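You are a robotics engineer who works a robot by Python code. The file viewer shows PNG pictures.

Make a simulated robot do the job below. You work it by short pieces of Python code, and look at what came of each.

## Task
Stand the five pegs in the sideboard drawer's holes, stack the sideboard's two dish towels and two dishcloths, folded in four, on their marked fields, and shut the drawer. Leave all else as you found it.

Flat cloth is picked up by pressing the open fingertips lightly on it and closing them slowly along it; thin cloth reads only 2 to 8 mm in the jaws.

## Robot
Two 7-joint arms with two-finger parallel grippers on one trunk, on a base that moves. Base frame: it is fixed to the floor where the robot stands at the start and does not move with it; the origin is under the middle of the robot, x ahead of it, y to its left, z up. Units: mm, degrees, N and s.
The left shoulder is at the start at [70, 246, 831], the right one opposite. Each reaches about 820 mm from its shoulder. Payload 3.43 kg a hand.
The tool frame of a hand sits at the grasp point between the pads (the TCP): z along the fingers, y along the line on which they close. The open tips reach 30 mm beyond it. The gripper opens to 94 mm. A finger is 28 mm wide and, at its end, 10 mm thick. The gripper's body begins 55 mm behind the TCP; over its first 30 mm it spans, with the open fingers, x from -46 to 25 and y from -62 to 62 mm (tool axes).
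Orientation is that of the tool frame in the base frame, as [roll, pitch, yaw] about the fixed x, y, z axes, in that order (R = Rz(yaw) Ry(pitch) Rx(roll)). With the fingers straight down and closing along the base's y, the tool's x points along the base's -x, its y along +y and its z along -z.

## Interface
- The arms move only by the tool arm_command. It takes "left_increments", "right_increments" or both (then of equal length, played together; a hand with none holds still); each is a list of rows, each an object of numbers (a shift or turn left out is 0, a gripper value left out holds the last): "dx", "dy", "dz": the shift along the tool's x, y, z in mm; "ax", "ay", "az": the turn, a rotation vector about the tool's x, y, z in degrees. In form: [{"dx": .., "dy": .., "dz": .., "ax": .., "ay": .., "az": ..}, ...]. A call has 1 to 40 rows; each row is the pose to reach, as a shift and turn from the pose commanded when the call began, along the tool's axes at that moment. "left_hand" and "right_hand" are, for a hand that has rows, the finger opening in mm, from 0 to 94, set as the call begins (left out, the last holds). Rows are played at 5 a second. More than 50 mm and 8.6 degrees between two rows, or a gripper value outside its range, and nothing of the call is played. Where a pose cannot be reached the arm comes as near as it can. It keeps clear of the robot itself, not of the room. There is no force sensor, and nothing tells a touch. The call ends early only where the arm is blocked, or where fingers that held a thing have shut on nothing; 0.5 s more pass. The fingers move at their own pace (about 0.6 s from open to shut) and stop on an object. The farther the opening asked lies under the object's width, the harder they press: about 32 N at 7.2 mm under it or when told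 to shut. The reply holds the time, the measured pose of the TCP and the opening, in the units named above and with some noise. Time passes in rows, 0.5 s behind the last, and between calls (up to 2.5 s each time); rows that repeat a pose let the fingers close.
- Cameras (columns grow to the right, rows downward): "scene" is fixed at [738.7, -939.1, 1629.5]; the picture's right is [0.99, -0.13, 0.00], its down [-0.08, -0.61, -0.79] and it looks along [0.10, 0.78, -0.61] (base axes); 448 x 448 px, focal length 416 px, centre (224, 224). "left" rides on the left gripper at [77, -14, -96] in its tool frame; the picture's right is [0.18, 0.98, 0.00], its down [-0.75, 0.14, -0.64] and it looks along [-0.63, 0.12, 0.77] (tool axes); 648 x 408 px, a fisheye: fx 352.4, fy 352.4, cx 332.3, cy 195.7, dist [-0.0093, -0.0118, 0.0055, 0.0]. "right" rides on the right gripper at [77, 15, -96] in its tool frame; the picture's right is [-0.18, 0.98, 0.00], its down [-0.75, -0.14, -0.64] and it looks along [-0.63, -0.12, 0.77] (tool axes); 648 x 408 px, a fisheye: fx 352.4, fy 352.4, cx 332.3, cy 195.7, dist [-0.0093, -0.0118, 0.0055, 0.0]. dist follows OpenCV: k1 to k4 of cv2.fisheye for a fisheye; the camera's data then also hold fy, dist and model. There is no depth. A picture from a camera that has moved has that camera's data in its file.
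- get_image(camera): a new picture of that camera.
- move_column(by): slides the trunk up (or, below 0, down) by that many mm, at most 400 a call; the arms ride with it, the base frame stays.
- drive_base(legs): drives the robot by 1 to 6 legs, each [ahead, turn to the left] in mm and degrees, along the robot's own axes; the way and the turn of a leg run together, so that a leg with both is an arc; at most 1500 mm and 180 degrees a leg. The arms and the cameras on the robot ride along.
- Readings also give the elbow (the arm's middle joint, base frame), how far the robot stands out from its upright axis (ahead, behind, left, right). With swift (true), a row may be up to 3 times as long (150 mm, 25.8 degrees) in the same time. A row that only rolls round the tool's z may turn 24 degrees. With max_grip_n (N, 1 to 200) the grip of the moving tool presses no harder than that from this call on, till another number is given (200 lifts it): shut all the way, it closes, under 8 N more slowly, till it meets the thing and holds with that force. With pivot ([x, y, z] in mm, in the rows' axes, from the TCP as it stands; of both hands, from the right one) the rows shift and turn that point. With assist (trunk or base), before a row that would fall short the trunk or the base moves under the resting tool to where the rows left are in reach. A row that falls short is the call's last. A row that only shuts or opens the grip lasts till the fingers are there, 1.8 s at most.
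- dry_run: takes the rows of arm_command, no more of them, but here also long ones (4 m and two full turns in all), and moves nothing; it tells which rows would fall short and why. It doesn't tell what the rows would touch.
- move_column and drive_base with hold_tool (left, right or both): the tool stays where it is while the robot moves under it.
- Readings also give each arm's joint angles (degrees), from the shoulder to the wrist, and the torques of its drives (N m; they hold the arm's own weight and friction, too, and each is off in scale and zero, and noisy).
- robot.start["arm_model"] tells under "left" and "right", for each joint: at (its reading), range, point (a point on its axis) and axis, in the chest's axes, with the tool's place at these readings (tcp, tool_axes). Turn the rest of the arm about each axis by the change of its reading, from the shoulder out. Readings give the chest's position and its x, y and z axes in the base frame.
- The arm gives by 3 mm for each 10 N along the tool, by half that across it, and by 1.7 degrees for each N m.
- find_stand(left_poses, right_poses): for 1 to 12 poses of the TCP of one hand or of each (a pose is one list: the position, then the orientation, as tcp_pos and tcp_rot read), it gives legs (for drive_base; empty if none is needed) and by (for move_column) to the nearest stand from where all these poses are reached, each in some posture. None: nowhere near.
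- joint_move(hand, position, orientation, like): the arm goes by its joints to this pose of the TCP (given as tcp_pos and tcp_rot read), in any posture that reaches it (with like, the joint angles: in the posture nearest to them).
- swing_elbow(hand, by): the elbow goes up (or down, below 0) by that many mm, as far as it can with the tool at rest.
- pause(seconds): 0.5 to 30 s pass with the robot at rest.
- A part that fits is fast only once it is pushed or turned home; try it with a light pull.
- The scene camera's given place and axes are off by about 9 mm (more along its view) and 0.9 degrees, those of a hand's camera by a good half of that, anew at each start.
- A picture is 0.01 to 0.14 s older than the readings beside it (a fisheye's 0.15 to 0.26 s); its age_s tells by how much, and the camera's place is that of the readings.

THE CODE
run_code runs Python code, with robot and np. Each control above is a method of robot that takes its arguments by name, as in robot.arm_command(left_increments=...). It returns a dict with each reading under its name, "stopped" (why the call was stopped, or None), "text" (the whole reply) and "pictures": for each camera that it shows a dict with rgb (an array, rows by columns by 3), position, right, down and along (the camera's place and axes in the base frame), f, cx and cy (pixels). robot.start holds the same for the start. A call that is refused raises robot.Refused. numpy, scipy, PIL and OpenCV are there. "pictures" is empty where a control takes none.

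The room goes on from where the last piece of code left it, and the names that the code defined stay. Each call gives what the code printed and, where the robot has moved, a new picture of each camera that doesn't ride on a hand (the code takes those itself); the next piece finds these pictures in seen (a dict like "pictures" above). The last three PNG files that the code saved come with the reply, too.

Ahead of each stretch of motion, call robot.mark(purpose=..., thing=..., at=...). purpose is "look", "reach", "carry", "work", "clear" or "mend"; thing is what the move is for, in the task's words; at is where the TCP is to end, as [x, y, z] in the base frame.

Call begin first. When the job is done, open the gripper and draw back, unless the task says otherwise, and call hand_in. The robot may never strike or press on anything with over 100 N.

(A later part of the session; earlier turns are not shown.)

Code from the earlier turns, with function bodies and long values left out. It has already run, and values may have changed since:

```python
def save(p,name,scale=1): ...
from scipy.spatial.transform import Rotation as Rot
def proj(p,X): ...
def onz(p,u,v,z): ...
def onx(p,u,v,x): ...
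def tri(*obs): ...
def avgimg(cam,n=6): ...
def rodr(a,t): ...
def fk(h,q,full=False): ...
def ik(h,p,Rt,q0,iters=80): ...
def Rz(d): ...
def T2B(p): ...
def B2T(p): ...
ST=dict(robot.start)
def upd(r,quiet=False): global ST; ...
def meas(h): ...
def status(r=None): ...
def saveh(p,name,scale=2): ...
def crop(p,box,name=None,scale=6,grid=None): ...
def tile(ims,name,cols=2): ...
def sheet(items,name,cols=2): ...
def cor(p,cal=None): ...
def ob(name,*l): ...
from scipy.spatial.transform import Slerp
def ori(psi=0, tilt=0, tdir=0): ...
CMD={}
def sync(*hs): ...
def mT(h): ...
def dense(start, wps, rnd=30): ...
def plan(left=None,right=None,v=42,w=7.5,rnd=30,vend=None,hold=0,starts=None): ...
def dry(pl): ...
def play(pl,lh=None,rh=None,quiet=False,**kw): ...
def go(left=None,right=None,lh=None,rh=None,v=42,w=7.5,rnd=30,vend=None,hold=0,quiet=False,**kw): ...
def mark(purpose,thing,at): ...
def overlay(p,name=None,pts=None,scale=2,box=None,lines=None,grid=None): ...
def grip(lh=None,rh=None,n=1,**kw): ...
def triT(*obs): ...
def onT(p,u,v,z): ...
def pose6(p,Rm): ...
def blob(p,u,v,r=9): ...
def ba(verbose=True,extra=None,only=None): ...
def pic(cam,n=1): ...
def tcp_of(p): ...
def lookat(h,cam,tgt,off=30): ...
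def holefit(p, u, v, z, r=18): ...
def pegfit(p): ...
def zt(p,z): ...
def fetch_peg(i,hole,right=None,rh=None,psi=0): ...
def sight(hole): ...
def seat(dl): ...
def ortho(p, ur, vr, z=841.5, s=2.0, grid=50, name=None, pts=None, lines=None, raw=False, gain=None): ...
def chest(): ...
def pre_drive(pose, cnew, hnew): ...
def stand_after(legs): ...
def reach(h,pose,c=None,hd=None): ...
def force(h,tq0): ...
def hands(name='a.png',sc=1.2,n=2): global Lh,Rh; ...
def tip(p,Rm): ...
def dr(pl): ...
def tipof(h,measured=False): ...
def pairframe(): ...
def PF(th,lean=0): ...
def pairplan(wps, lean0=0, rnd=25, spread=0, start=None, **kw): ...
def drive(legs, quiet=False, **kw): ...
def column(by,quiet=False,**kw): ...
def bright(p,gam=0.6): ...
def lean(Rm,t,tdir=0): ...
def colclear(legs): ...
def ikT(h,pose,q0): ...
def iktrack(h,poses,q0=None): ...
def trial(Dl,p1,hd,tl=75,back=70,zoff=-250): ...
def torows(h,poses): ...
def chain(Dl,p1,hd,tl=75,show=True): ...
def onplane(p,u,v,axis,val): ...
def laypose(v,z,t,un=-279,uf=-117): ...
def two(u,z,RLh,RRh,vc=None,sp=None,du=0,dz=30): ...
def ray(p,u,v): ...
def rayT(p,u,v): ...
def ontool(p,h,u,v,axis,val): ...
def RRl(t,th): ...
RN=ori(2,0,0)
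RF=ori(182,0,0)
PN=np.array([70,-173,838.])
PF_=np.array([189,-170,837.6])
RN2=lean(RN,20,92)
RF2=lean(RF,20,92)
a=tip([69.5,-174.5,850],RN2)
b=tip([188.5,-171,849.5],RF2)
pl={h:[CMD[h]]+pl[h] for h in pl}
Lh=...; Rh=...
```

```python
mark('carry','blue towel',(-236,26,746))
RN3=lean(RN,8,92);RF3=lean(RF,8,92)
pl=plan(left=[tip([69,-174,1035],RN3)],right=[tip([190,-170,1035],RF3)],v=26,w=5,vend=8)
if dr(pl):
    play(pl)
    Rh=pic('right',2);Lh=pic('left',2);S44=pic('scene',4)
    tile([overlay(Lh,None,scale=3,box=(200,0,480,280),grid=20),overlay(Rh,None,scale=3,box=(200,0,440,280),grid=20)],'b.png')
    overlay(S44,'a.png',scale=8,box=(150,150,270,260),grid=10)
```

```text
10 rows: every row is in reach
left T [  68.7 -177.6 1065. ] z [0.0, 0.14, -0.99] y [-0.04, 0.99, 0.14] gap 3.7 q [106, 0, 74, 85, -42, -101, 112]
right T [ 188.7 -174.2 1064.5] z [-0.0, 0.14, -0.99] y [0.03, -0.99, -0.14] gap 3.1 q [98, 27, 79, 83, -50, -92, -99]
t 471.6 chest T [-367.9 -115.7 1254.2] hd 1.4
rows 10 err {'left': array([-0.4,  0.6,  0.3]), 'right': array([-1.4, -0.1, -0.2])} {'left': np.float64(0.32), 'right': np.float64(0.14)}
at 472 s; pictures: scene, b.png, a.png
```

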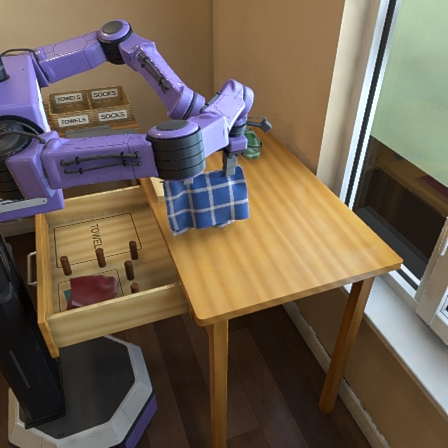

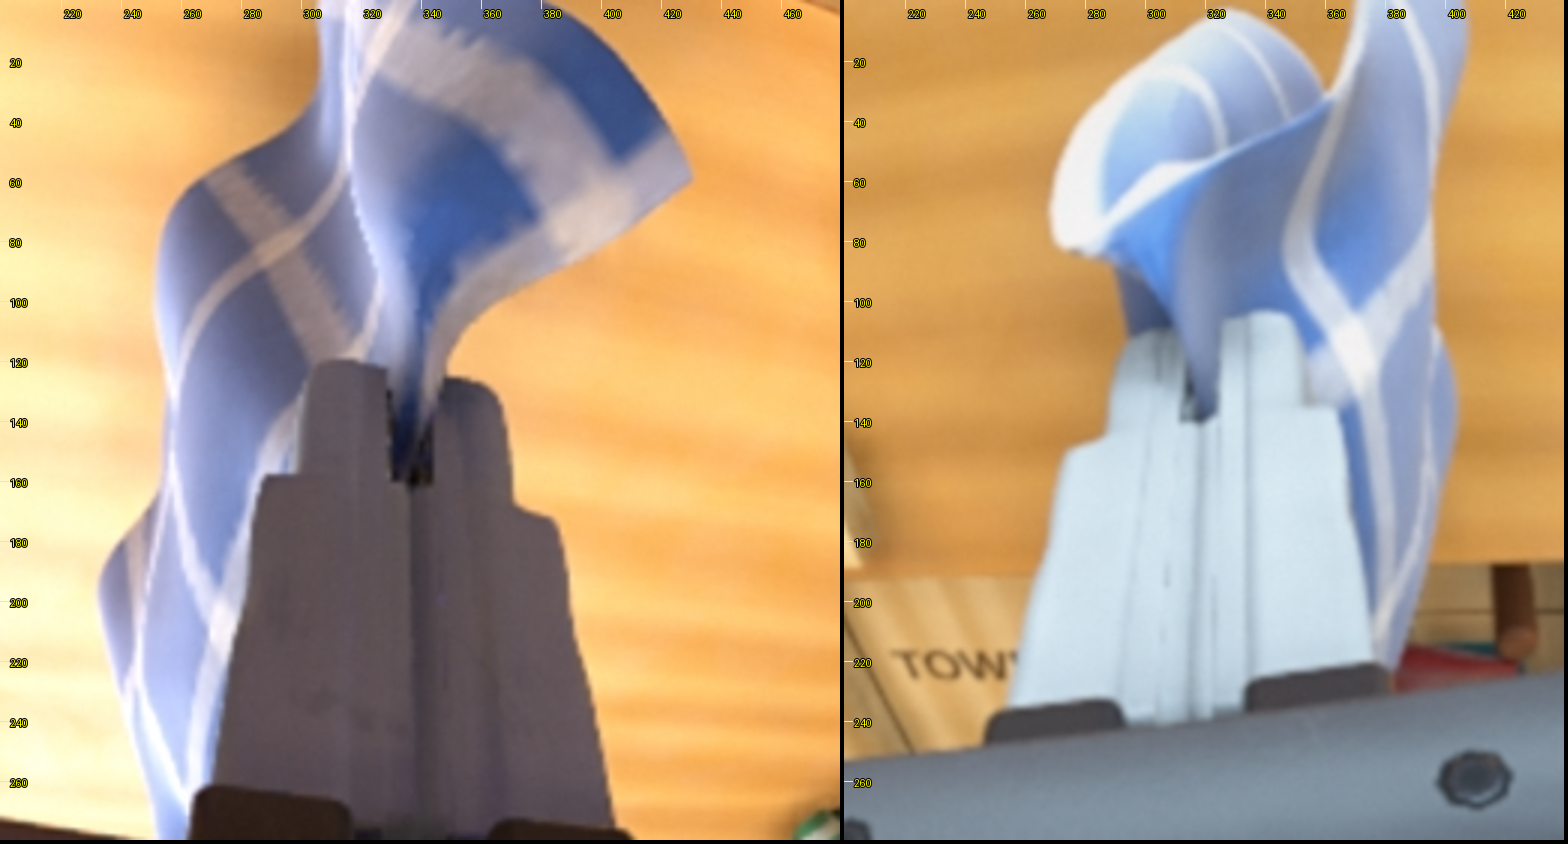

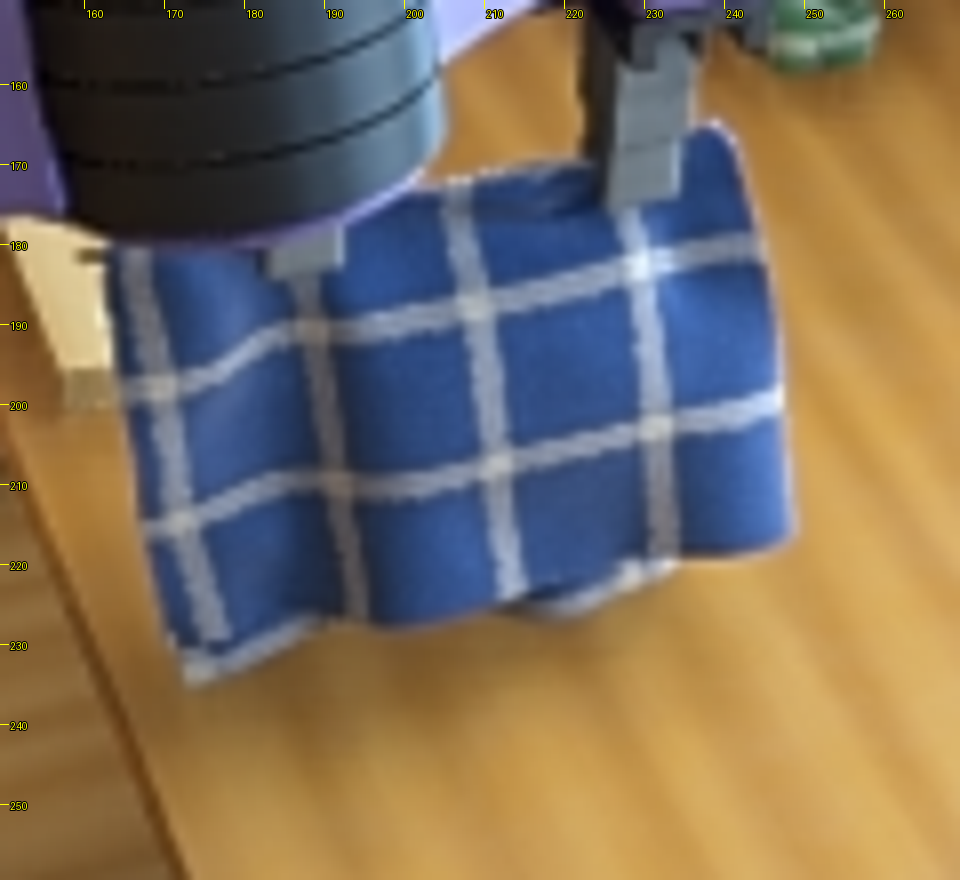

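```python
legs=[[-200,30]]
cl,cn,hn=colclear(legs);print(cl,cn,hn)
UN,UF=-238,-117
a,b=laypose(215,1045,12,un=UN,uf=UF)
A,B=pre_drive(a,cn,hn),pre_drive(b,cn,hn)
mid=lambda h,X:( (CMD[h][0]+X[0])/2, None)
c0=(tipof('left')+tipof('right'))/2
def rigid(f):
    out=[]
    ca=(A[0]+B[0])/2;cc=(CMD['left'][0]+CMD['right'][0])/2
    for h,X in(('left',A),('right',B)):
        Rm=Slerp([0,1],Rot.from_matrix([CMD[h][1],X[1]]))(f).as_matrix()
        d0=CMD[h][0]-cc;d1=X[0]-ca;a0=np.arctan2(d0[1],d0[0]);a1=np.arctan2(d1[1],d1[0]);da=(a1-a0+np.pi)%(2*np.pi)-np.pi
        r=np.hypot(*d0[:2])*(1-f)+np.hypot(*d1[:2])*f
        out.append((cc*(1-f)+ca*f+[r*np.cos(a0+f*da),r*np.sin(a0+f*da),0],Rm))
    return out
Wm=[rigid(f) for f in(.25,.5,.75)]+[(A,B)]
pl=plan(left=[w[0] for w in Wm],right=[w[1] for w in Wm],v=28,w=5,rnd=0,vend=6)
if dr(pl):
    play(pl);drive(legs)
    print(tipof('left',True),tipof('right',True))
    Rh=pic('right',2);Lh=pic('left',2);S45=pic('scene',4)
    overlay(S45,'a.png',None,scale=9,box=(25,110,140,205),grid=10)
    tile([overlay(Lh,None,scale=1.5),overlay(Rh,None,scale=1.5)],'b.png')
```

```text
29 [-557.5 -171.5 1254.2] 31.40032127801951
11 rows: every row is in reach
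left T [  98.6   54.7 1073.9] z [0.1, 0.18, -0.98] y [0.49, 0.85, 0.21] gap 3.7 q [105, 43, 75, 112, -57, -108, 72]
right T [ 203.1   -5.6 1074. ] z [0.1, 0.18, -0.98] y [-0.49, -0.85, -0.21] gap 3.1 q [99, -2, 76, 59, -51, -84, -66]
t 476.5 chest T [-367.6 -115.6 1253.6] hd 1.4
rows 11 err {'left': array([-0.4,  0.8, -0.4]), 'right': array([-0.7,  1. , -0.3])} {'left': np.float64(0.22), 'right': np.float64(0.17)}
left T [-242.6  205.5 1073.9] z [0.0, 0.21, -0.98] y [0.0, 0.98, 0.21] gap 3.7 q [105, 42, 75, 112, -57, -108, 72]
right T [-122.   204.8 1073.7] z [0.0, 0.21, -0.98] y [-0.01, -0.98, -0.21] gap 3.1 q [99, -2, 76, 59, -50, -84, -66]
t 479.0 chest T [-564.7 -172.  1253.6] hd 30.92
[-242.5  211.8 1044.6] [-122.   211.1 1044.4]
at 479 s; pictures: scene, a.png, b.png
```

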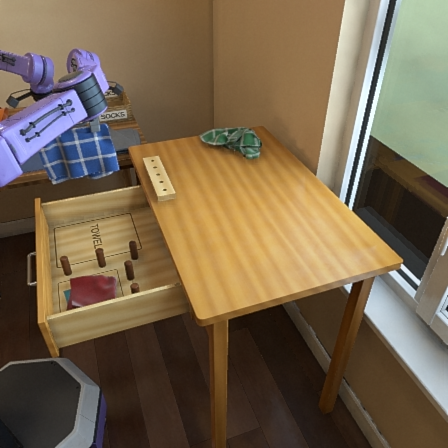

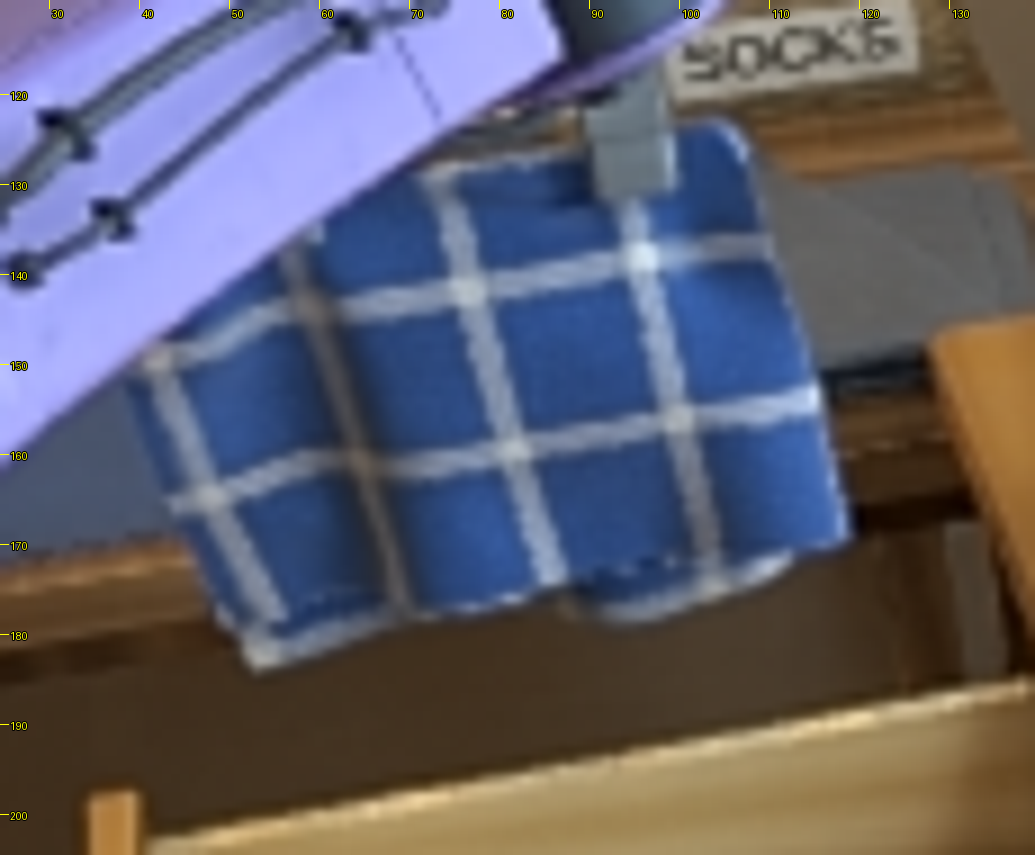

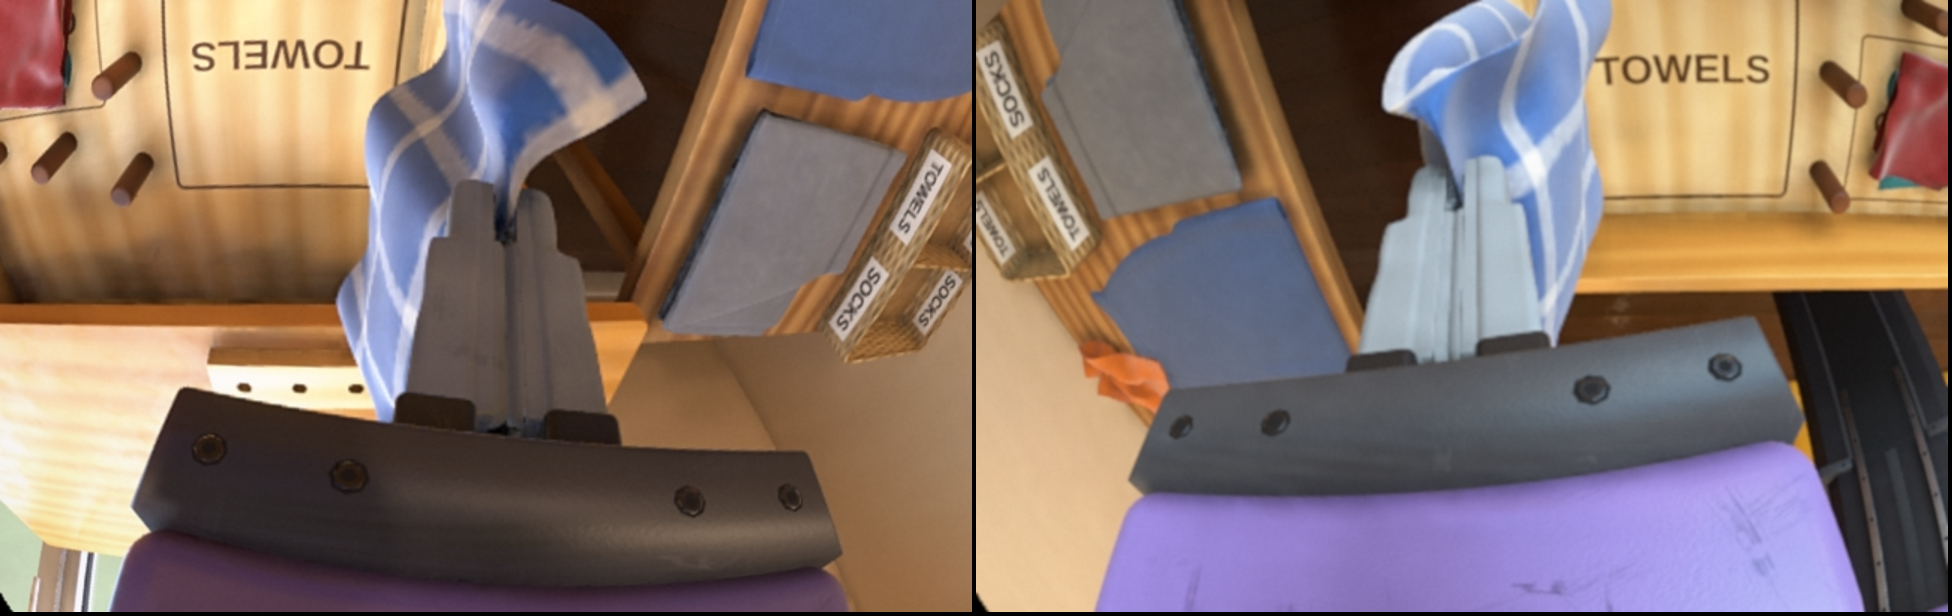

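```python
sync()
path=[(272,985,26),(273,908,27),(215,900,25),(158,866,21),(112,805,17),(78,750,14),(52,723,12),(36,717,12)]
W=[laypose(*p,un=UN,uf=UF) for p in path]
pl=plan(left=[w[0] for w in W],right=[w[1] for w in W],v=24,w=5,rnd=22,vend=6)
mark('carry','blue towel',W[-1][0][0])
if dr(pl):
    play(pl)
    Rh=pic('right',2);Lh=pic('left',2);S46=pic('scene',4)
    tile([overlay(Lh,None,scale=1.5),overlay(Rh,None,scale=1.5)],'b.png')
    tile([ortho(p,(-370,-20),(-70,250),z=704,s=2,grid=50) for p in(S46,Lh,Rh)],'a.png',cols=3)
```

```text
22 rows: every row is in reach
left T [-238.6   30.   749.1] z [-0.0, 0.22, -0.98] y [0.0, 0.98, 0.22] gap 4.2 q [64, 6, 64, 81, -98, -83, 84]
right T [-118.9   30.2  748.3] z [-0.0, 0.21, -0.98] y [-0.0, -0.98, -0.21] gap 3.5 q [75, 16, 53, 75, -88, -41, -71]
t 484.2 chest T [-566.6 -172.3 1252.9] hd 30.94
rows 22 err {'left': array([-0.6,  0.3,  2.8]), 'right': array([-1.9,  0.5,  2. ])} {'left': np.float64(0.52), 'right': np.float64(0.41)}
at 484 s; pictures: scene, b.png, a.png
```

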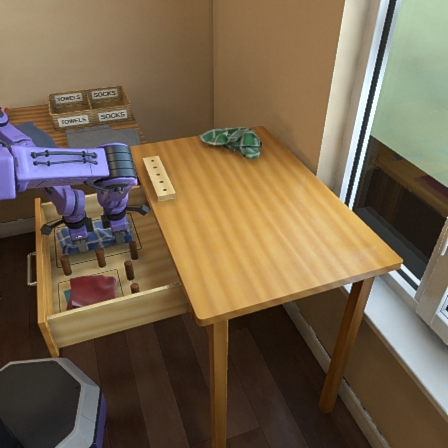

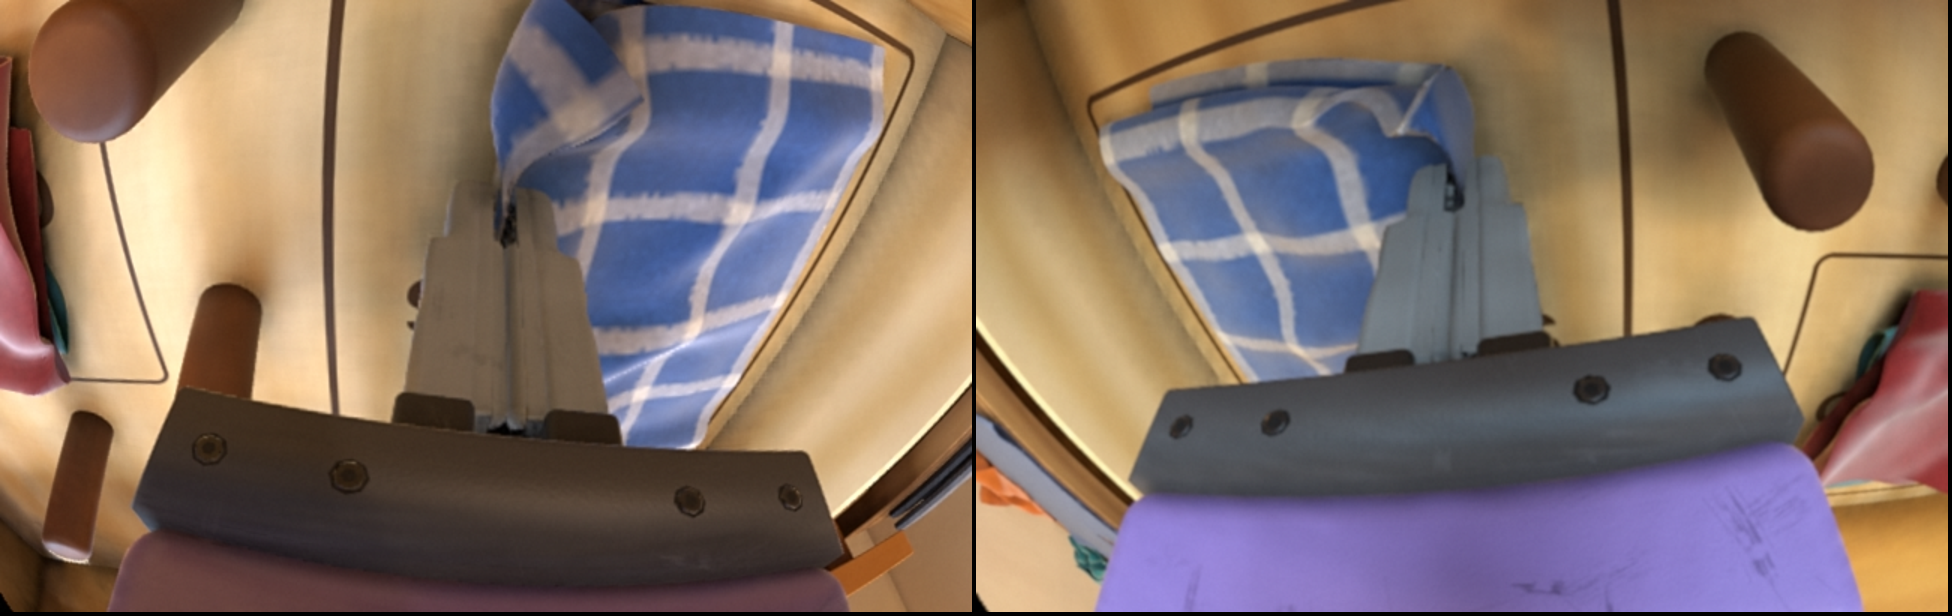

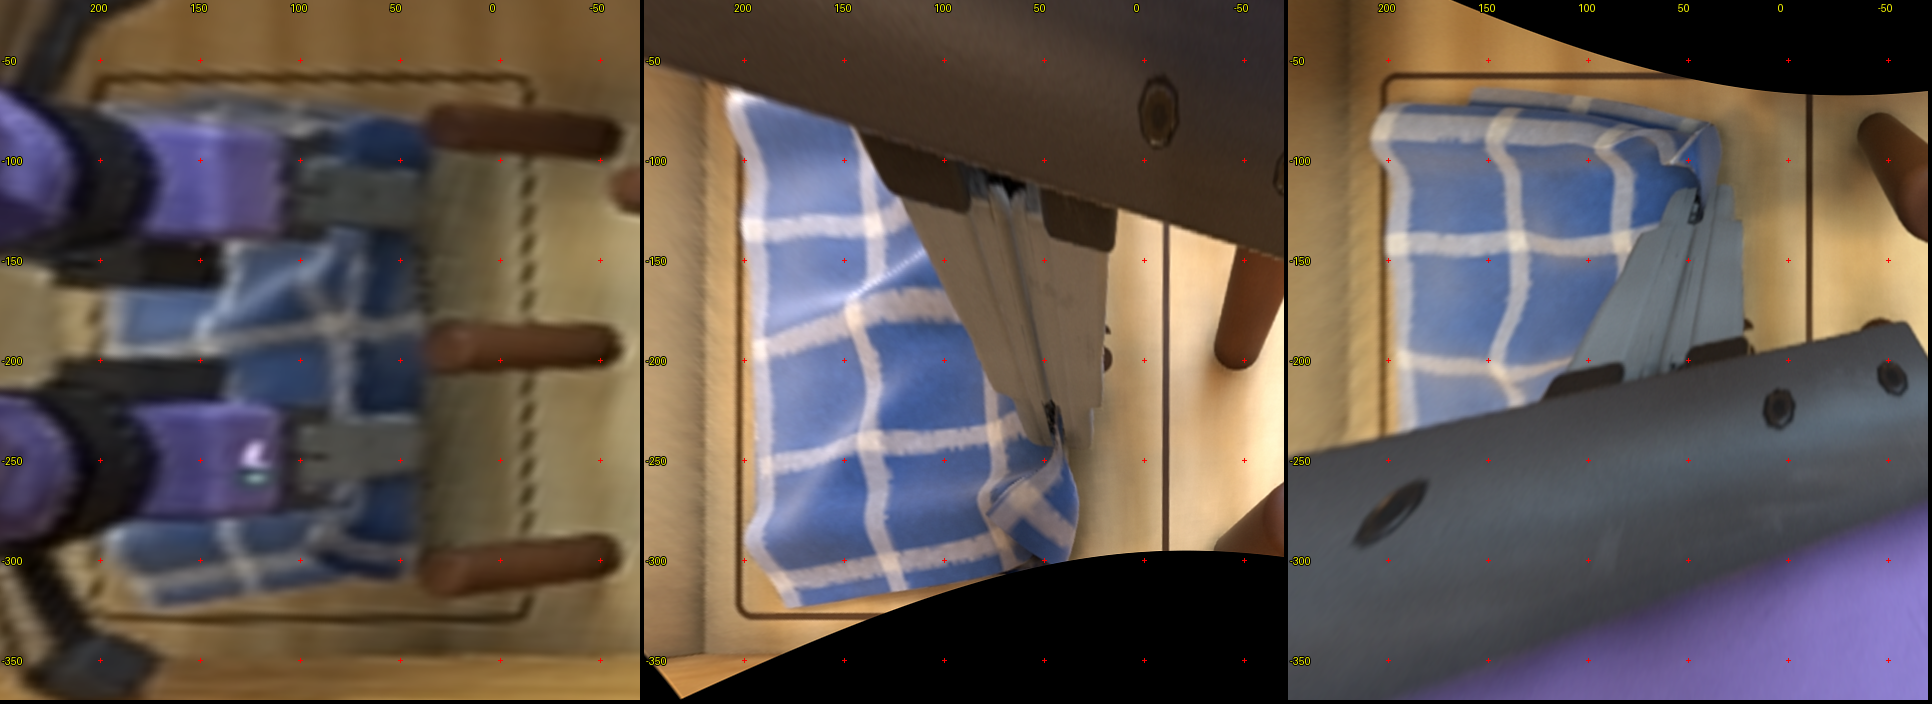

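```python
W=[laypose(*p,un=UN,uf=UF-2) for p in[(22,713,8),(4,712,3),(6,760,3),(50,860,0)]]
pl=plan(left=[w[0] for w in W],right=[w[1] for w in W],v=16,w=5,rnd=6,vend=10)
pl={h:[CMD[h]]*2+pl[h] for h in pl}
mark('clear','blue towel',W[-1][0][0])
if dr(pl):
    play(pl,lh=16,rh=16)
    Rh=pic('right',3);Lh=pic('left',3);S46=pic('scene',4)
    tile([overlay(Lh,None,scale=1.5),overlay(Rh,None,scale=1.5)],'b.png')
    tile([ortho(p,(-370,-20),(-70,250),z=704,s=2,grid=50) for p in(S46,Lh,Rh)],'a.png',cols=3)
```

```text
15 rows: every row is in reach
left T [-238.7   49.8  890.5] z [-0.0, -0.0, -1.0] y [0.0, 1.0, -0.0] gap 16.3 q [78, 23, 73, 104, -81, -86, 79]
right T [-119.5   50.5  890.2] z [0.0, 0.0, -1.0] y [-0.0, -1.0, -0.0] gap 15.6 q [93, 14, 57, 84, -64, -69, -63]
t 488.1 chest T [-565.4 -172.2 1254.5] hd 30.93
rows 15 err {'left': array([-0.7, -0.2,  0.5]), 'right': array([-0.5,  0.5,  0.2])} {'left': np.float64(0.17), 'right': np.float64(0.1)}
at 488 s; pictures: scene, b.png, a.png
```

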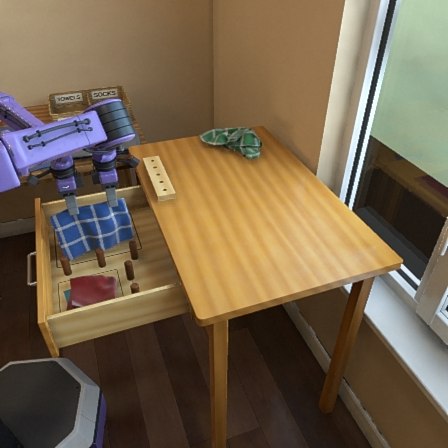

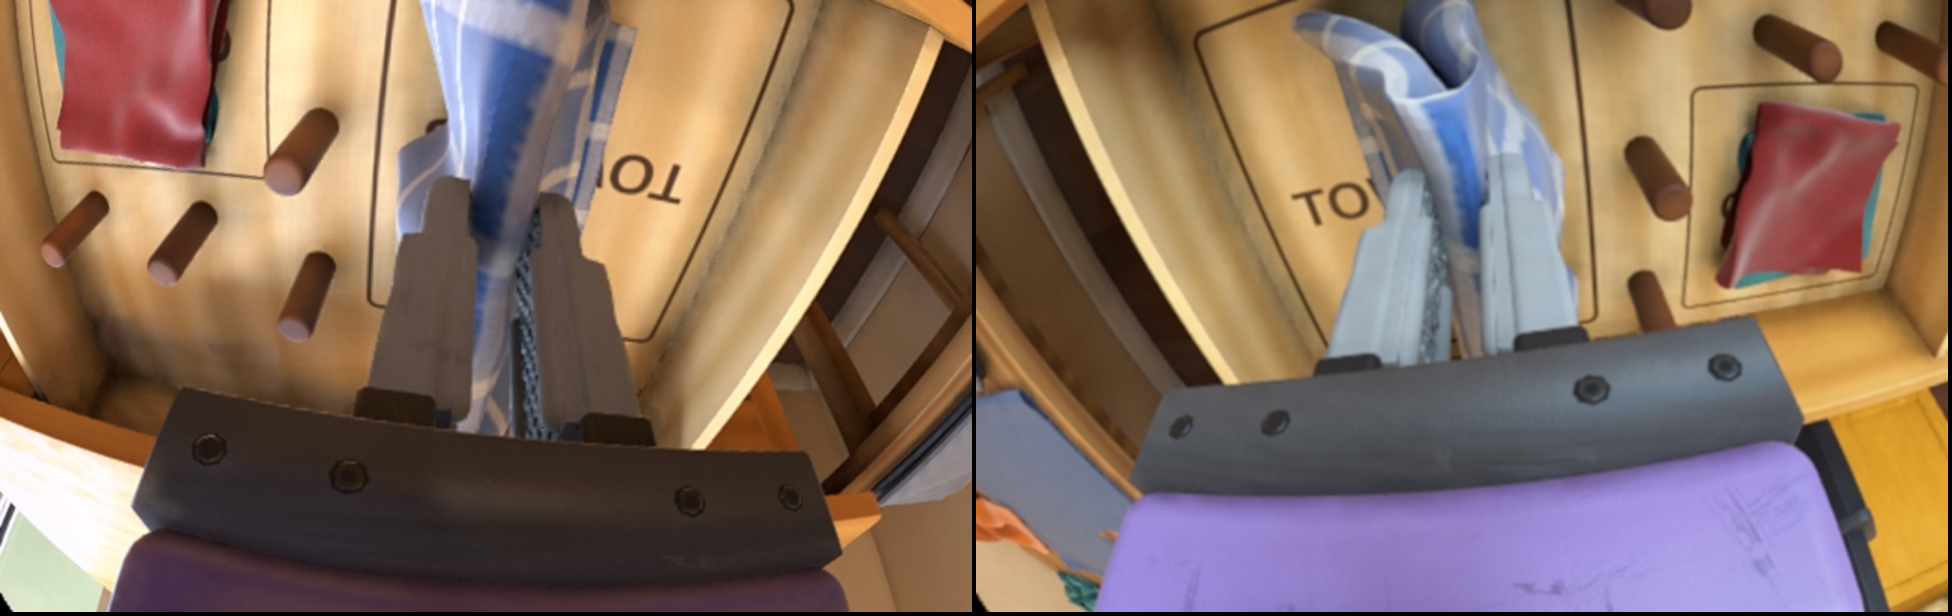

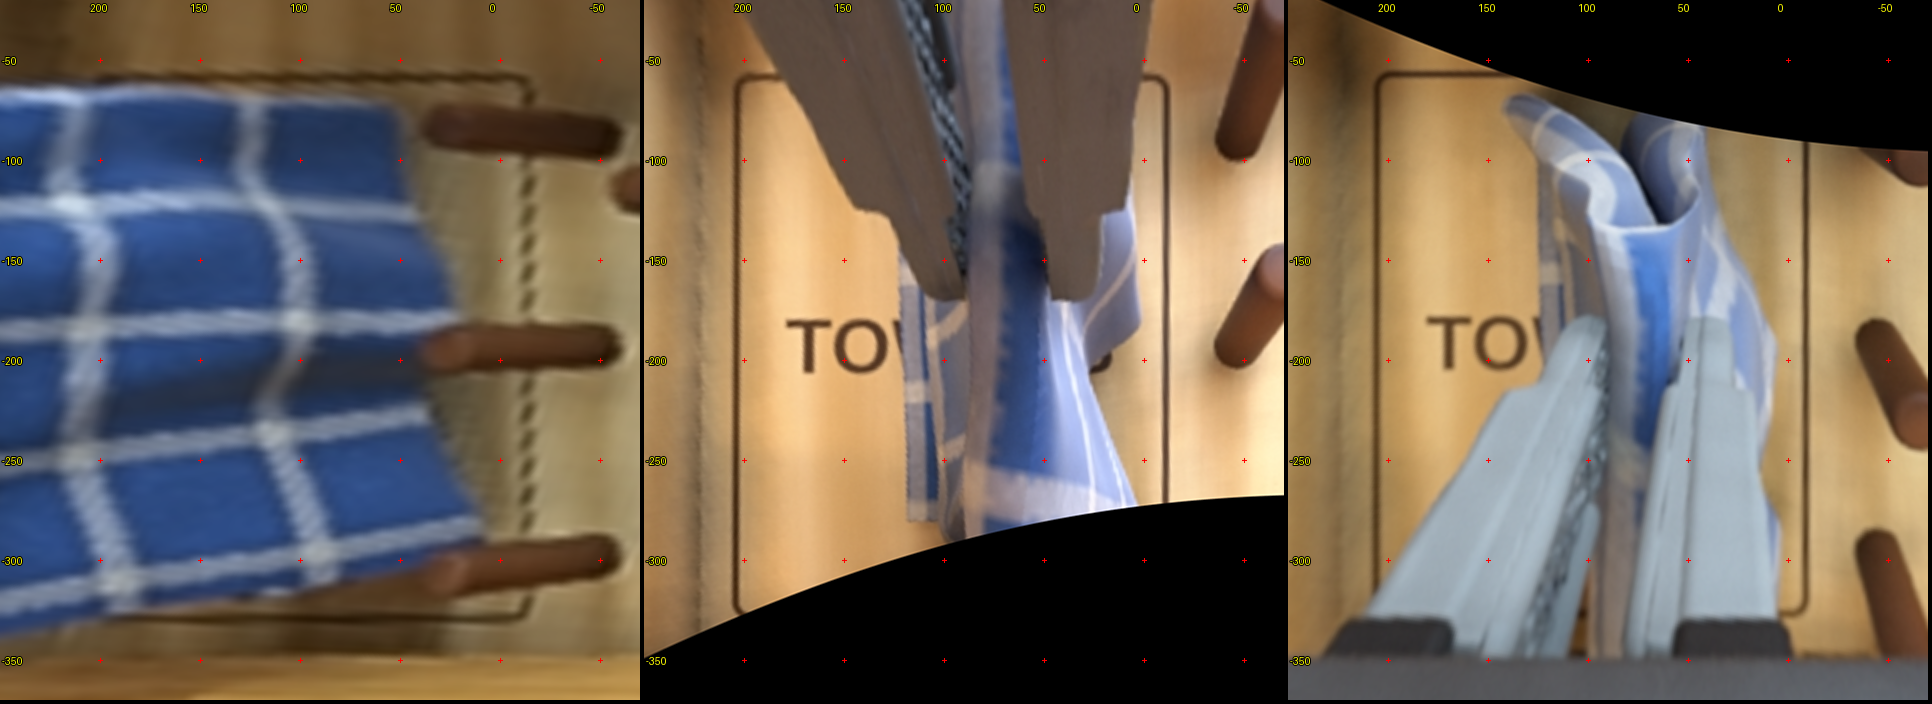

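```python
mark('mend','blue towel',CMD['left'][0])
grip(lh=0,rh=0,n=2,max_grip_n=200)
Rh=pic('right',3);Lh=pic('left',3);S46=pic('scene',5)
tile([overlay(Lh,None,scale=3.3,box=(230,0,470,280),grid=20),overlay(Rh,None,scale=3.3,box=(190,0,430,280),grid=20)],'b.png')
overlay(S46,'a.png',None,scale=11,box=(40,180,150,275),grid=10)
```

```text
left T [-238.6   49.9  890.1] z [-0.0, -0.0, -1.0] y [0.0, 1.0, -0.0] gap 2.6 q [78, 23, 73, 104, -81, -86, 79]
right T [-119.7   50.   890.4] z [-0.0, 0.0, -1.0] y [-0.0, -1.0, -0.0] gap 2.4 q [92, 14, 58, 84, -64, -69, -63]
t 493.6 chest T [-565.4 -172.2 1253. ] hd 30.93
rows 2 err {'left': array([-0.6, -0.1,  0.1]), 'right': array([-0.7,  0. ,  0.4])} {'left': np.float64(0.24), 'right': np.float64(0.14)}
at 494 s; pictures: scene, b.png, a.png
```

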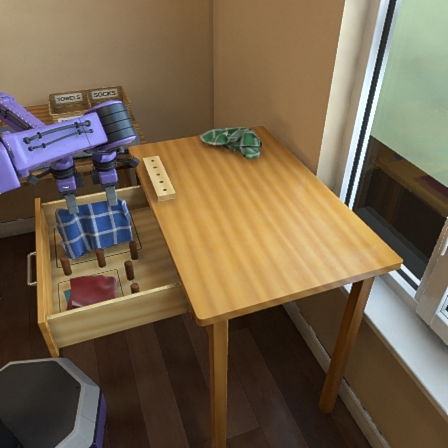

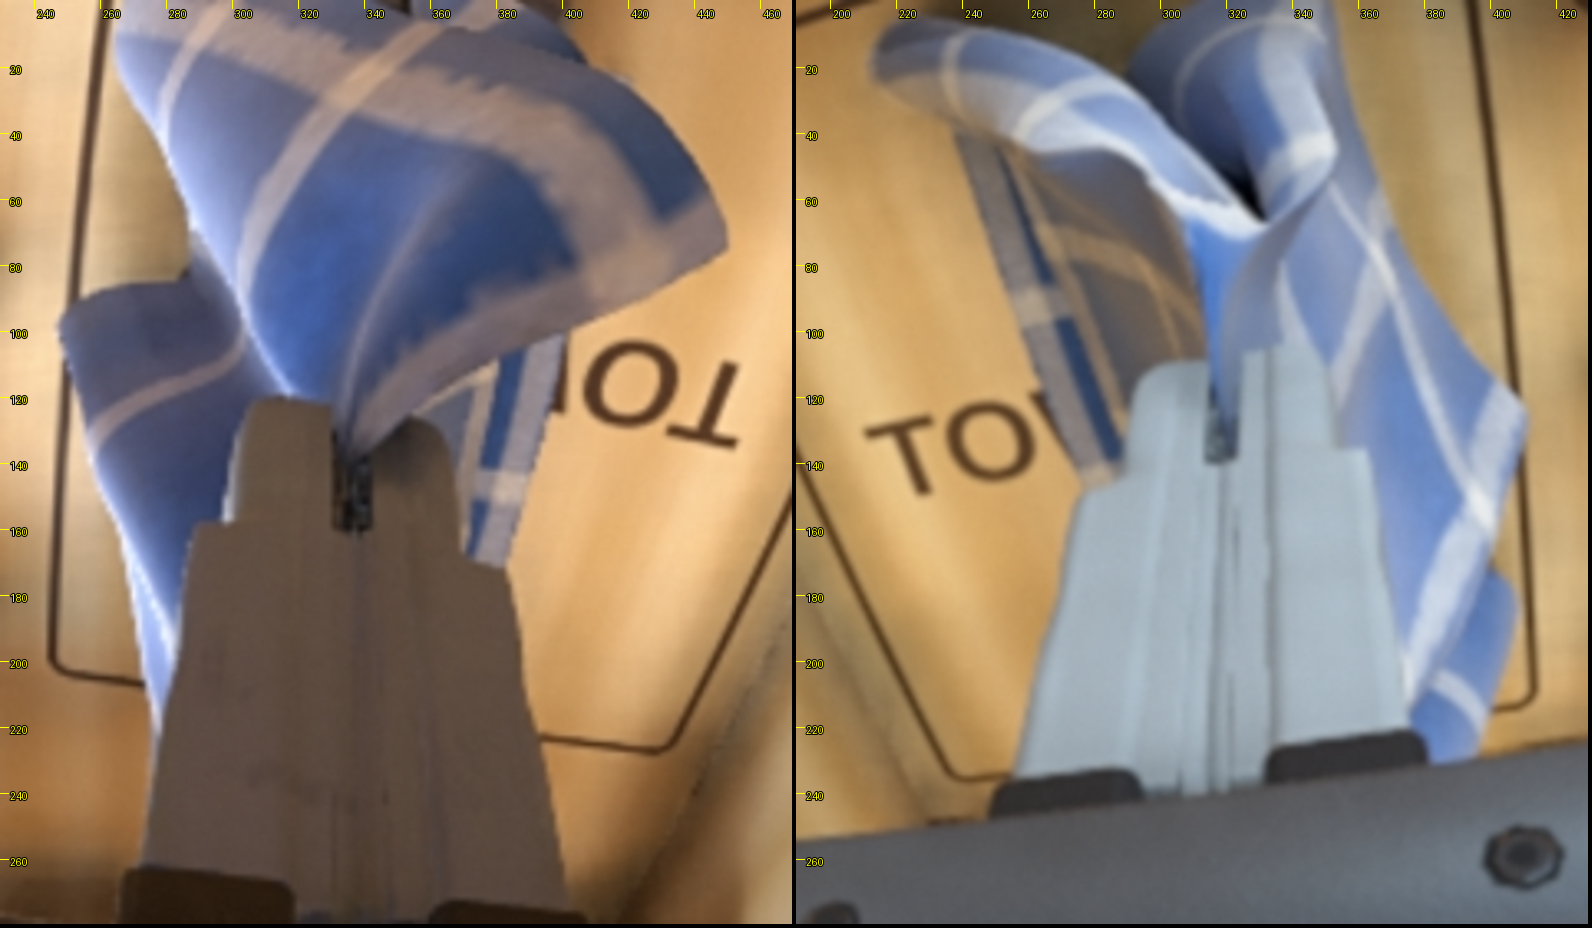

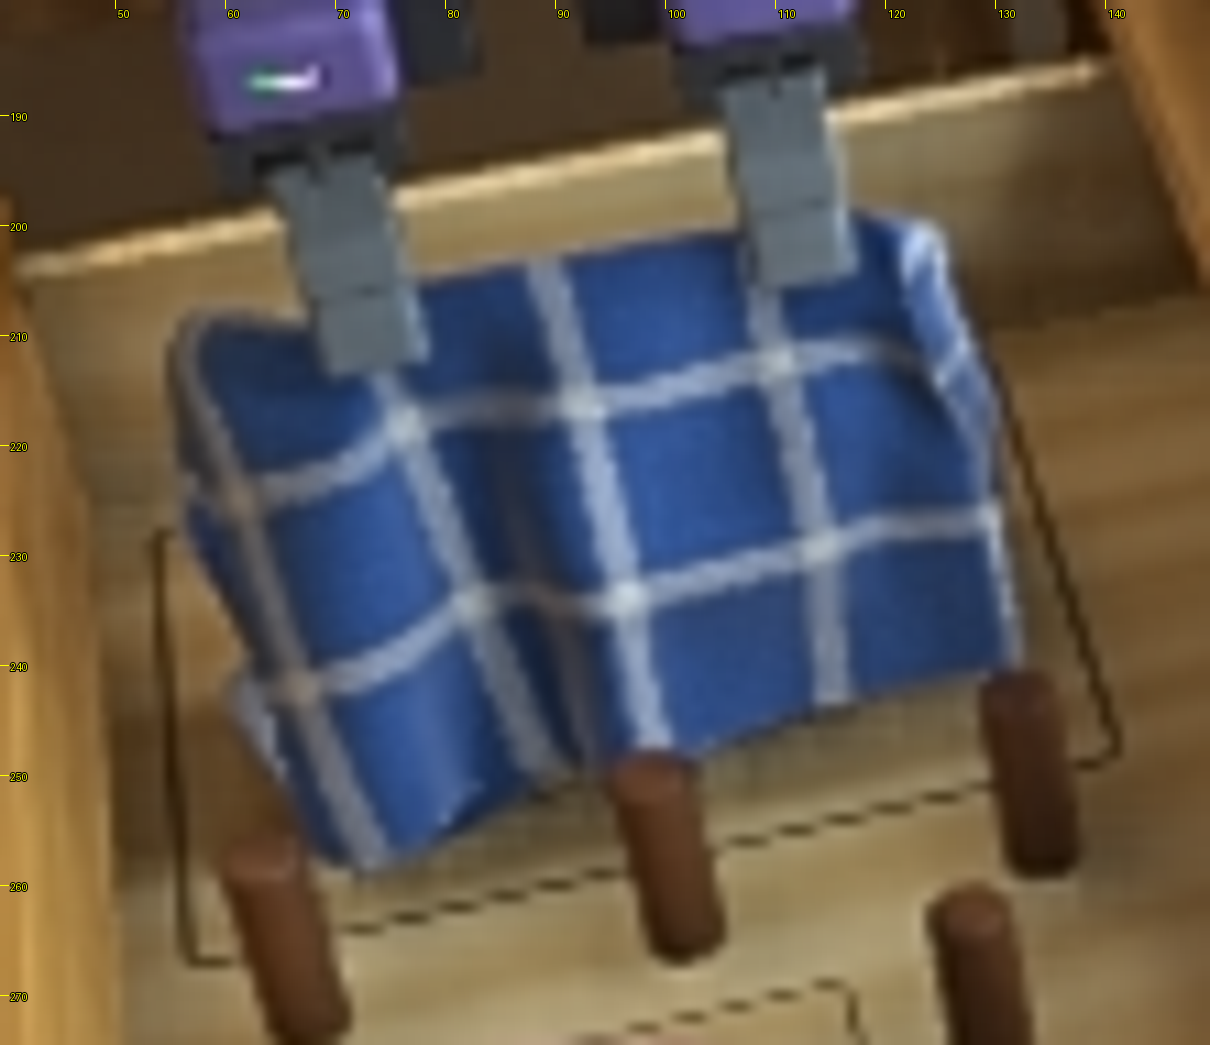

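```python
W=[laypose(*p,un=UN,uf=UF-2) for p in[(70,900,0),(120,985,5)]]
pl=plan(left=[w[0] for w in W],right=[w[1] for w in W],v=14,w=5,rnd=20,vend=5)
if dr(pl):
    play(pl)
Rh=pic('right',3);Lh=pic('left',3);S46=pic('scene',5)
tile([overlay(Lh,None,scale=3.3,box=(210,0,470,280),grid=20),overlay(Rh,None,scale=3.3,box=(190,0,430,280),grid=20)],'b.png')
overlay(S46,'a.png',None,scale=8,box=(25,135,150,260),grid=10)
```

```text
13 rows: every row is in reach
left T [-238.8  116.8 1015.2] z [0.0, 0.08, -1.0] y [0.0, 1.0, 0.08] gap 2.6 q [94, 34, 78, 113, -63, -100, 79]
right T [-120.   116.9 1015.4] z [0.0, 0.09, -1.0] y [-0.0, -1.0, -0.09] gap 2.2 q [102, 10, 66, 79, -52, -78, -63]
t 496.6 chest T [-565.7 -172.5 1254.5] hd 30.93
rows 13 err {'left': array([-0.8, -0.6,  0.3]), 'right': array([-1. , -0.5,  0.5])} {'left': np.float64(0.28), 'right': np.float64(0.24)}
at 497 s; pictures: scene, b.png, a.png
```

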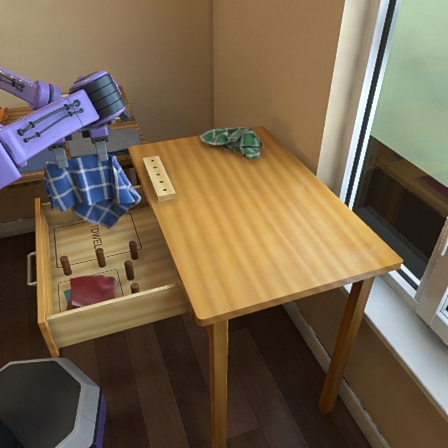

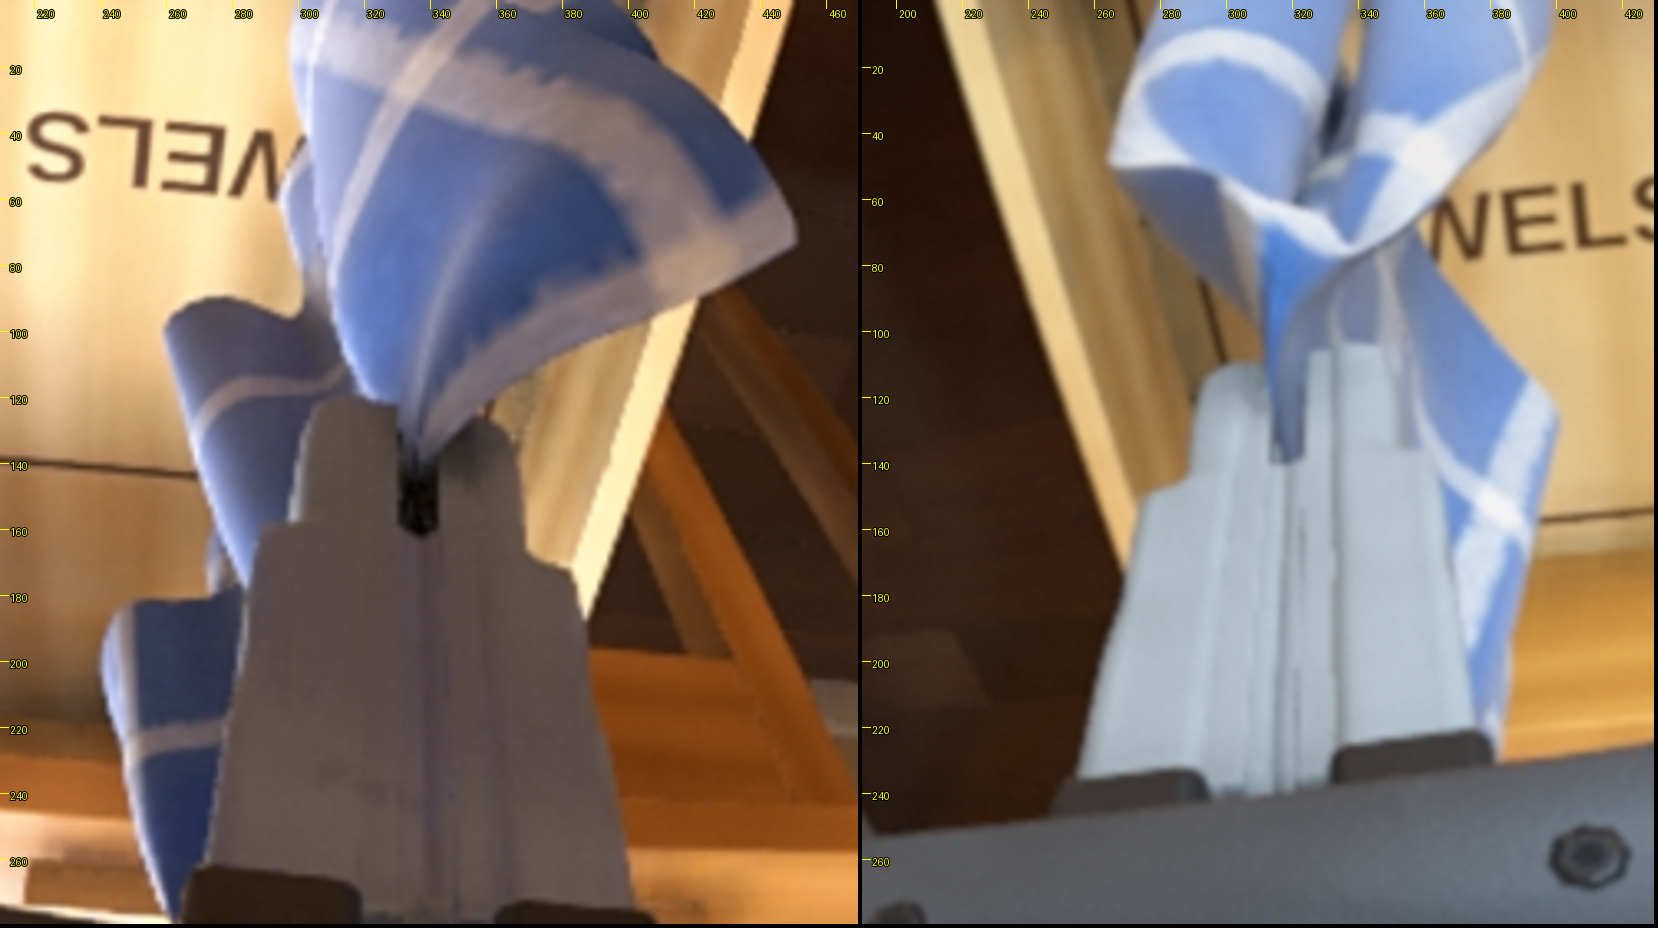

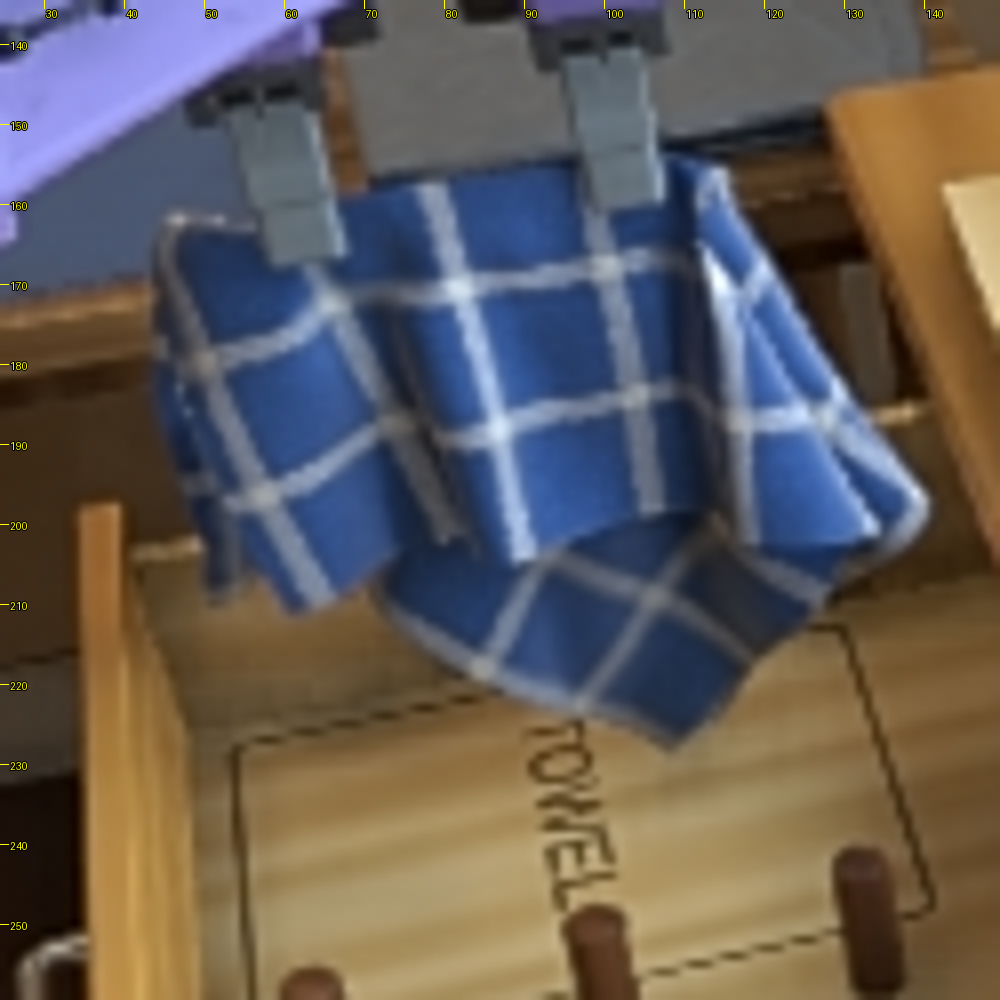

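```python
back=[[201,-30]]
cl,cb,hb=colclear(back);print(cl,cb,hb)
A=pre_drive(tip([170,-30,1350],ori(35,10,-10)),cb,hb)
wait=pre_drive(tip([60,-340,1080],ori(70,60,70)),cb,hb)
pl=plan(left=[tip([-225,135,1120],ori(15,6,60)),A],right=[tip([-100,90,1060],ori(170,10,90)),tip([-60,-60,1100],ori(130,35,100)),wait],v=36,w=7.5,rnd=50,vend=8)
pl={'left':[CMD['left']]*2+pl['left'],'right':[CMD['right']]*2+pl['right']}
print(iktrack('left',pl['left'])[::4],iktrack('right',pl['right'])[::4])
mark('mend','blue towel',A[0])
if dr(pl) and cl>=20:
    play(pl,rh=45)
    drive(back)
    Lh=pic('left',2);Rh=pic('right',2);S48=pic('scene',3)
    tile([overlay(Lh,None,scale=1.5),overlay(Rh,None,scale=1.5)],'b.png')
    overlay(S48,'a.png',None,scale=4.5,box=(130,0,300,220),grid=10)
```

```text
30 [-374.6 -117.9 1254.5] 0.9262604095758675
[([94, 34, 77, 112, -63, -100, 79], 0), ([102, 35, 80, 113, -55, -103, 85], 0), ([114, 34, 82, 107, -40, -110, 96], 0), ([125, 29, 80, 91, -28, -115, 109], 0), ([133, 19, 76, 69, -17, -122, 121], 0)] [([102, 10, 66, 79, -52, -78, -63], 0), ([110, 21, 67, 89, -49, -78, -55], 0), ([115, 47, 66, 108, -49, -67, -46], 0), ([115, 74, 64, 120, -47, -59, -43], 0), ([111, 95, 61, 125, -34, -53, -51], 0)]
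19 rows: every row is in reach
left T [-143.7  173.8 1379.9] z [0.16, 0.06, -0.98] y [-0.9, 0.43, -0.12] gap 2.6 q [135, 17, 74, 64, -14, -124, 123]
right T [ -74.6 -173.7 1095.4] z [-0.15, 0.85, -0.5] y [-0.99, -0.17, -0.0] gap 45.1 q [110, 100, 60, 126, -32, -53, -53]
t 501.2 chest T [-565.4 -172.5 1253.4] hd 30.93
rows 19 err {'left': array([-0.8, -0.4,  0.4]), 'right': array([-0.8, -0.6,  0.4])} {'left': np.float64(0.17), 'right': np.float64(0.24)}
left T [ 163.1  -34.1 1379.6] z [0.17, -0.03, -0.98] y [-0.56, 0.82, -0.12] gap 2.6 q [135, 17, 74, 64, -14, -124, 123]
right T [  47.2 -368.7 1094.4] z [0.3, 0.81, -0.5] y [-0.94, 0.35, -0.0] gap 45.1 q [110, 100, 60, 126, -32, -53, -53]
t 503.6 chest T [-375.8 -120.4 1253.4] hd 0.67
at 504 s; pictures: scene, b.png, a.png
```

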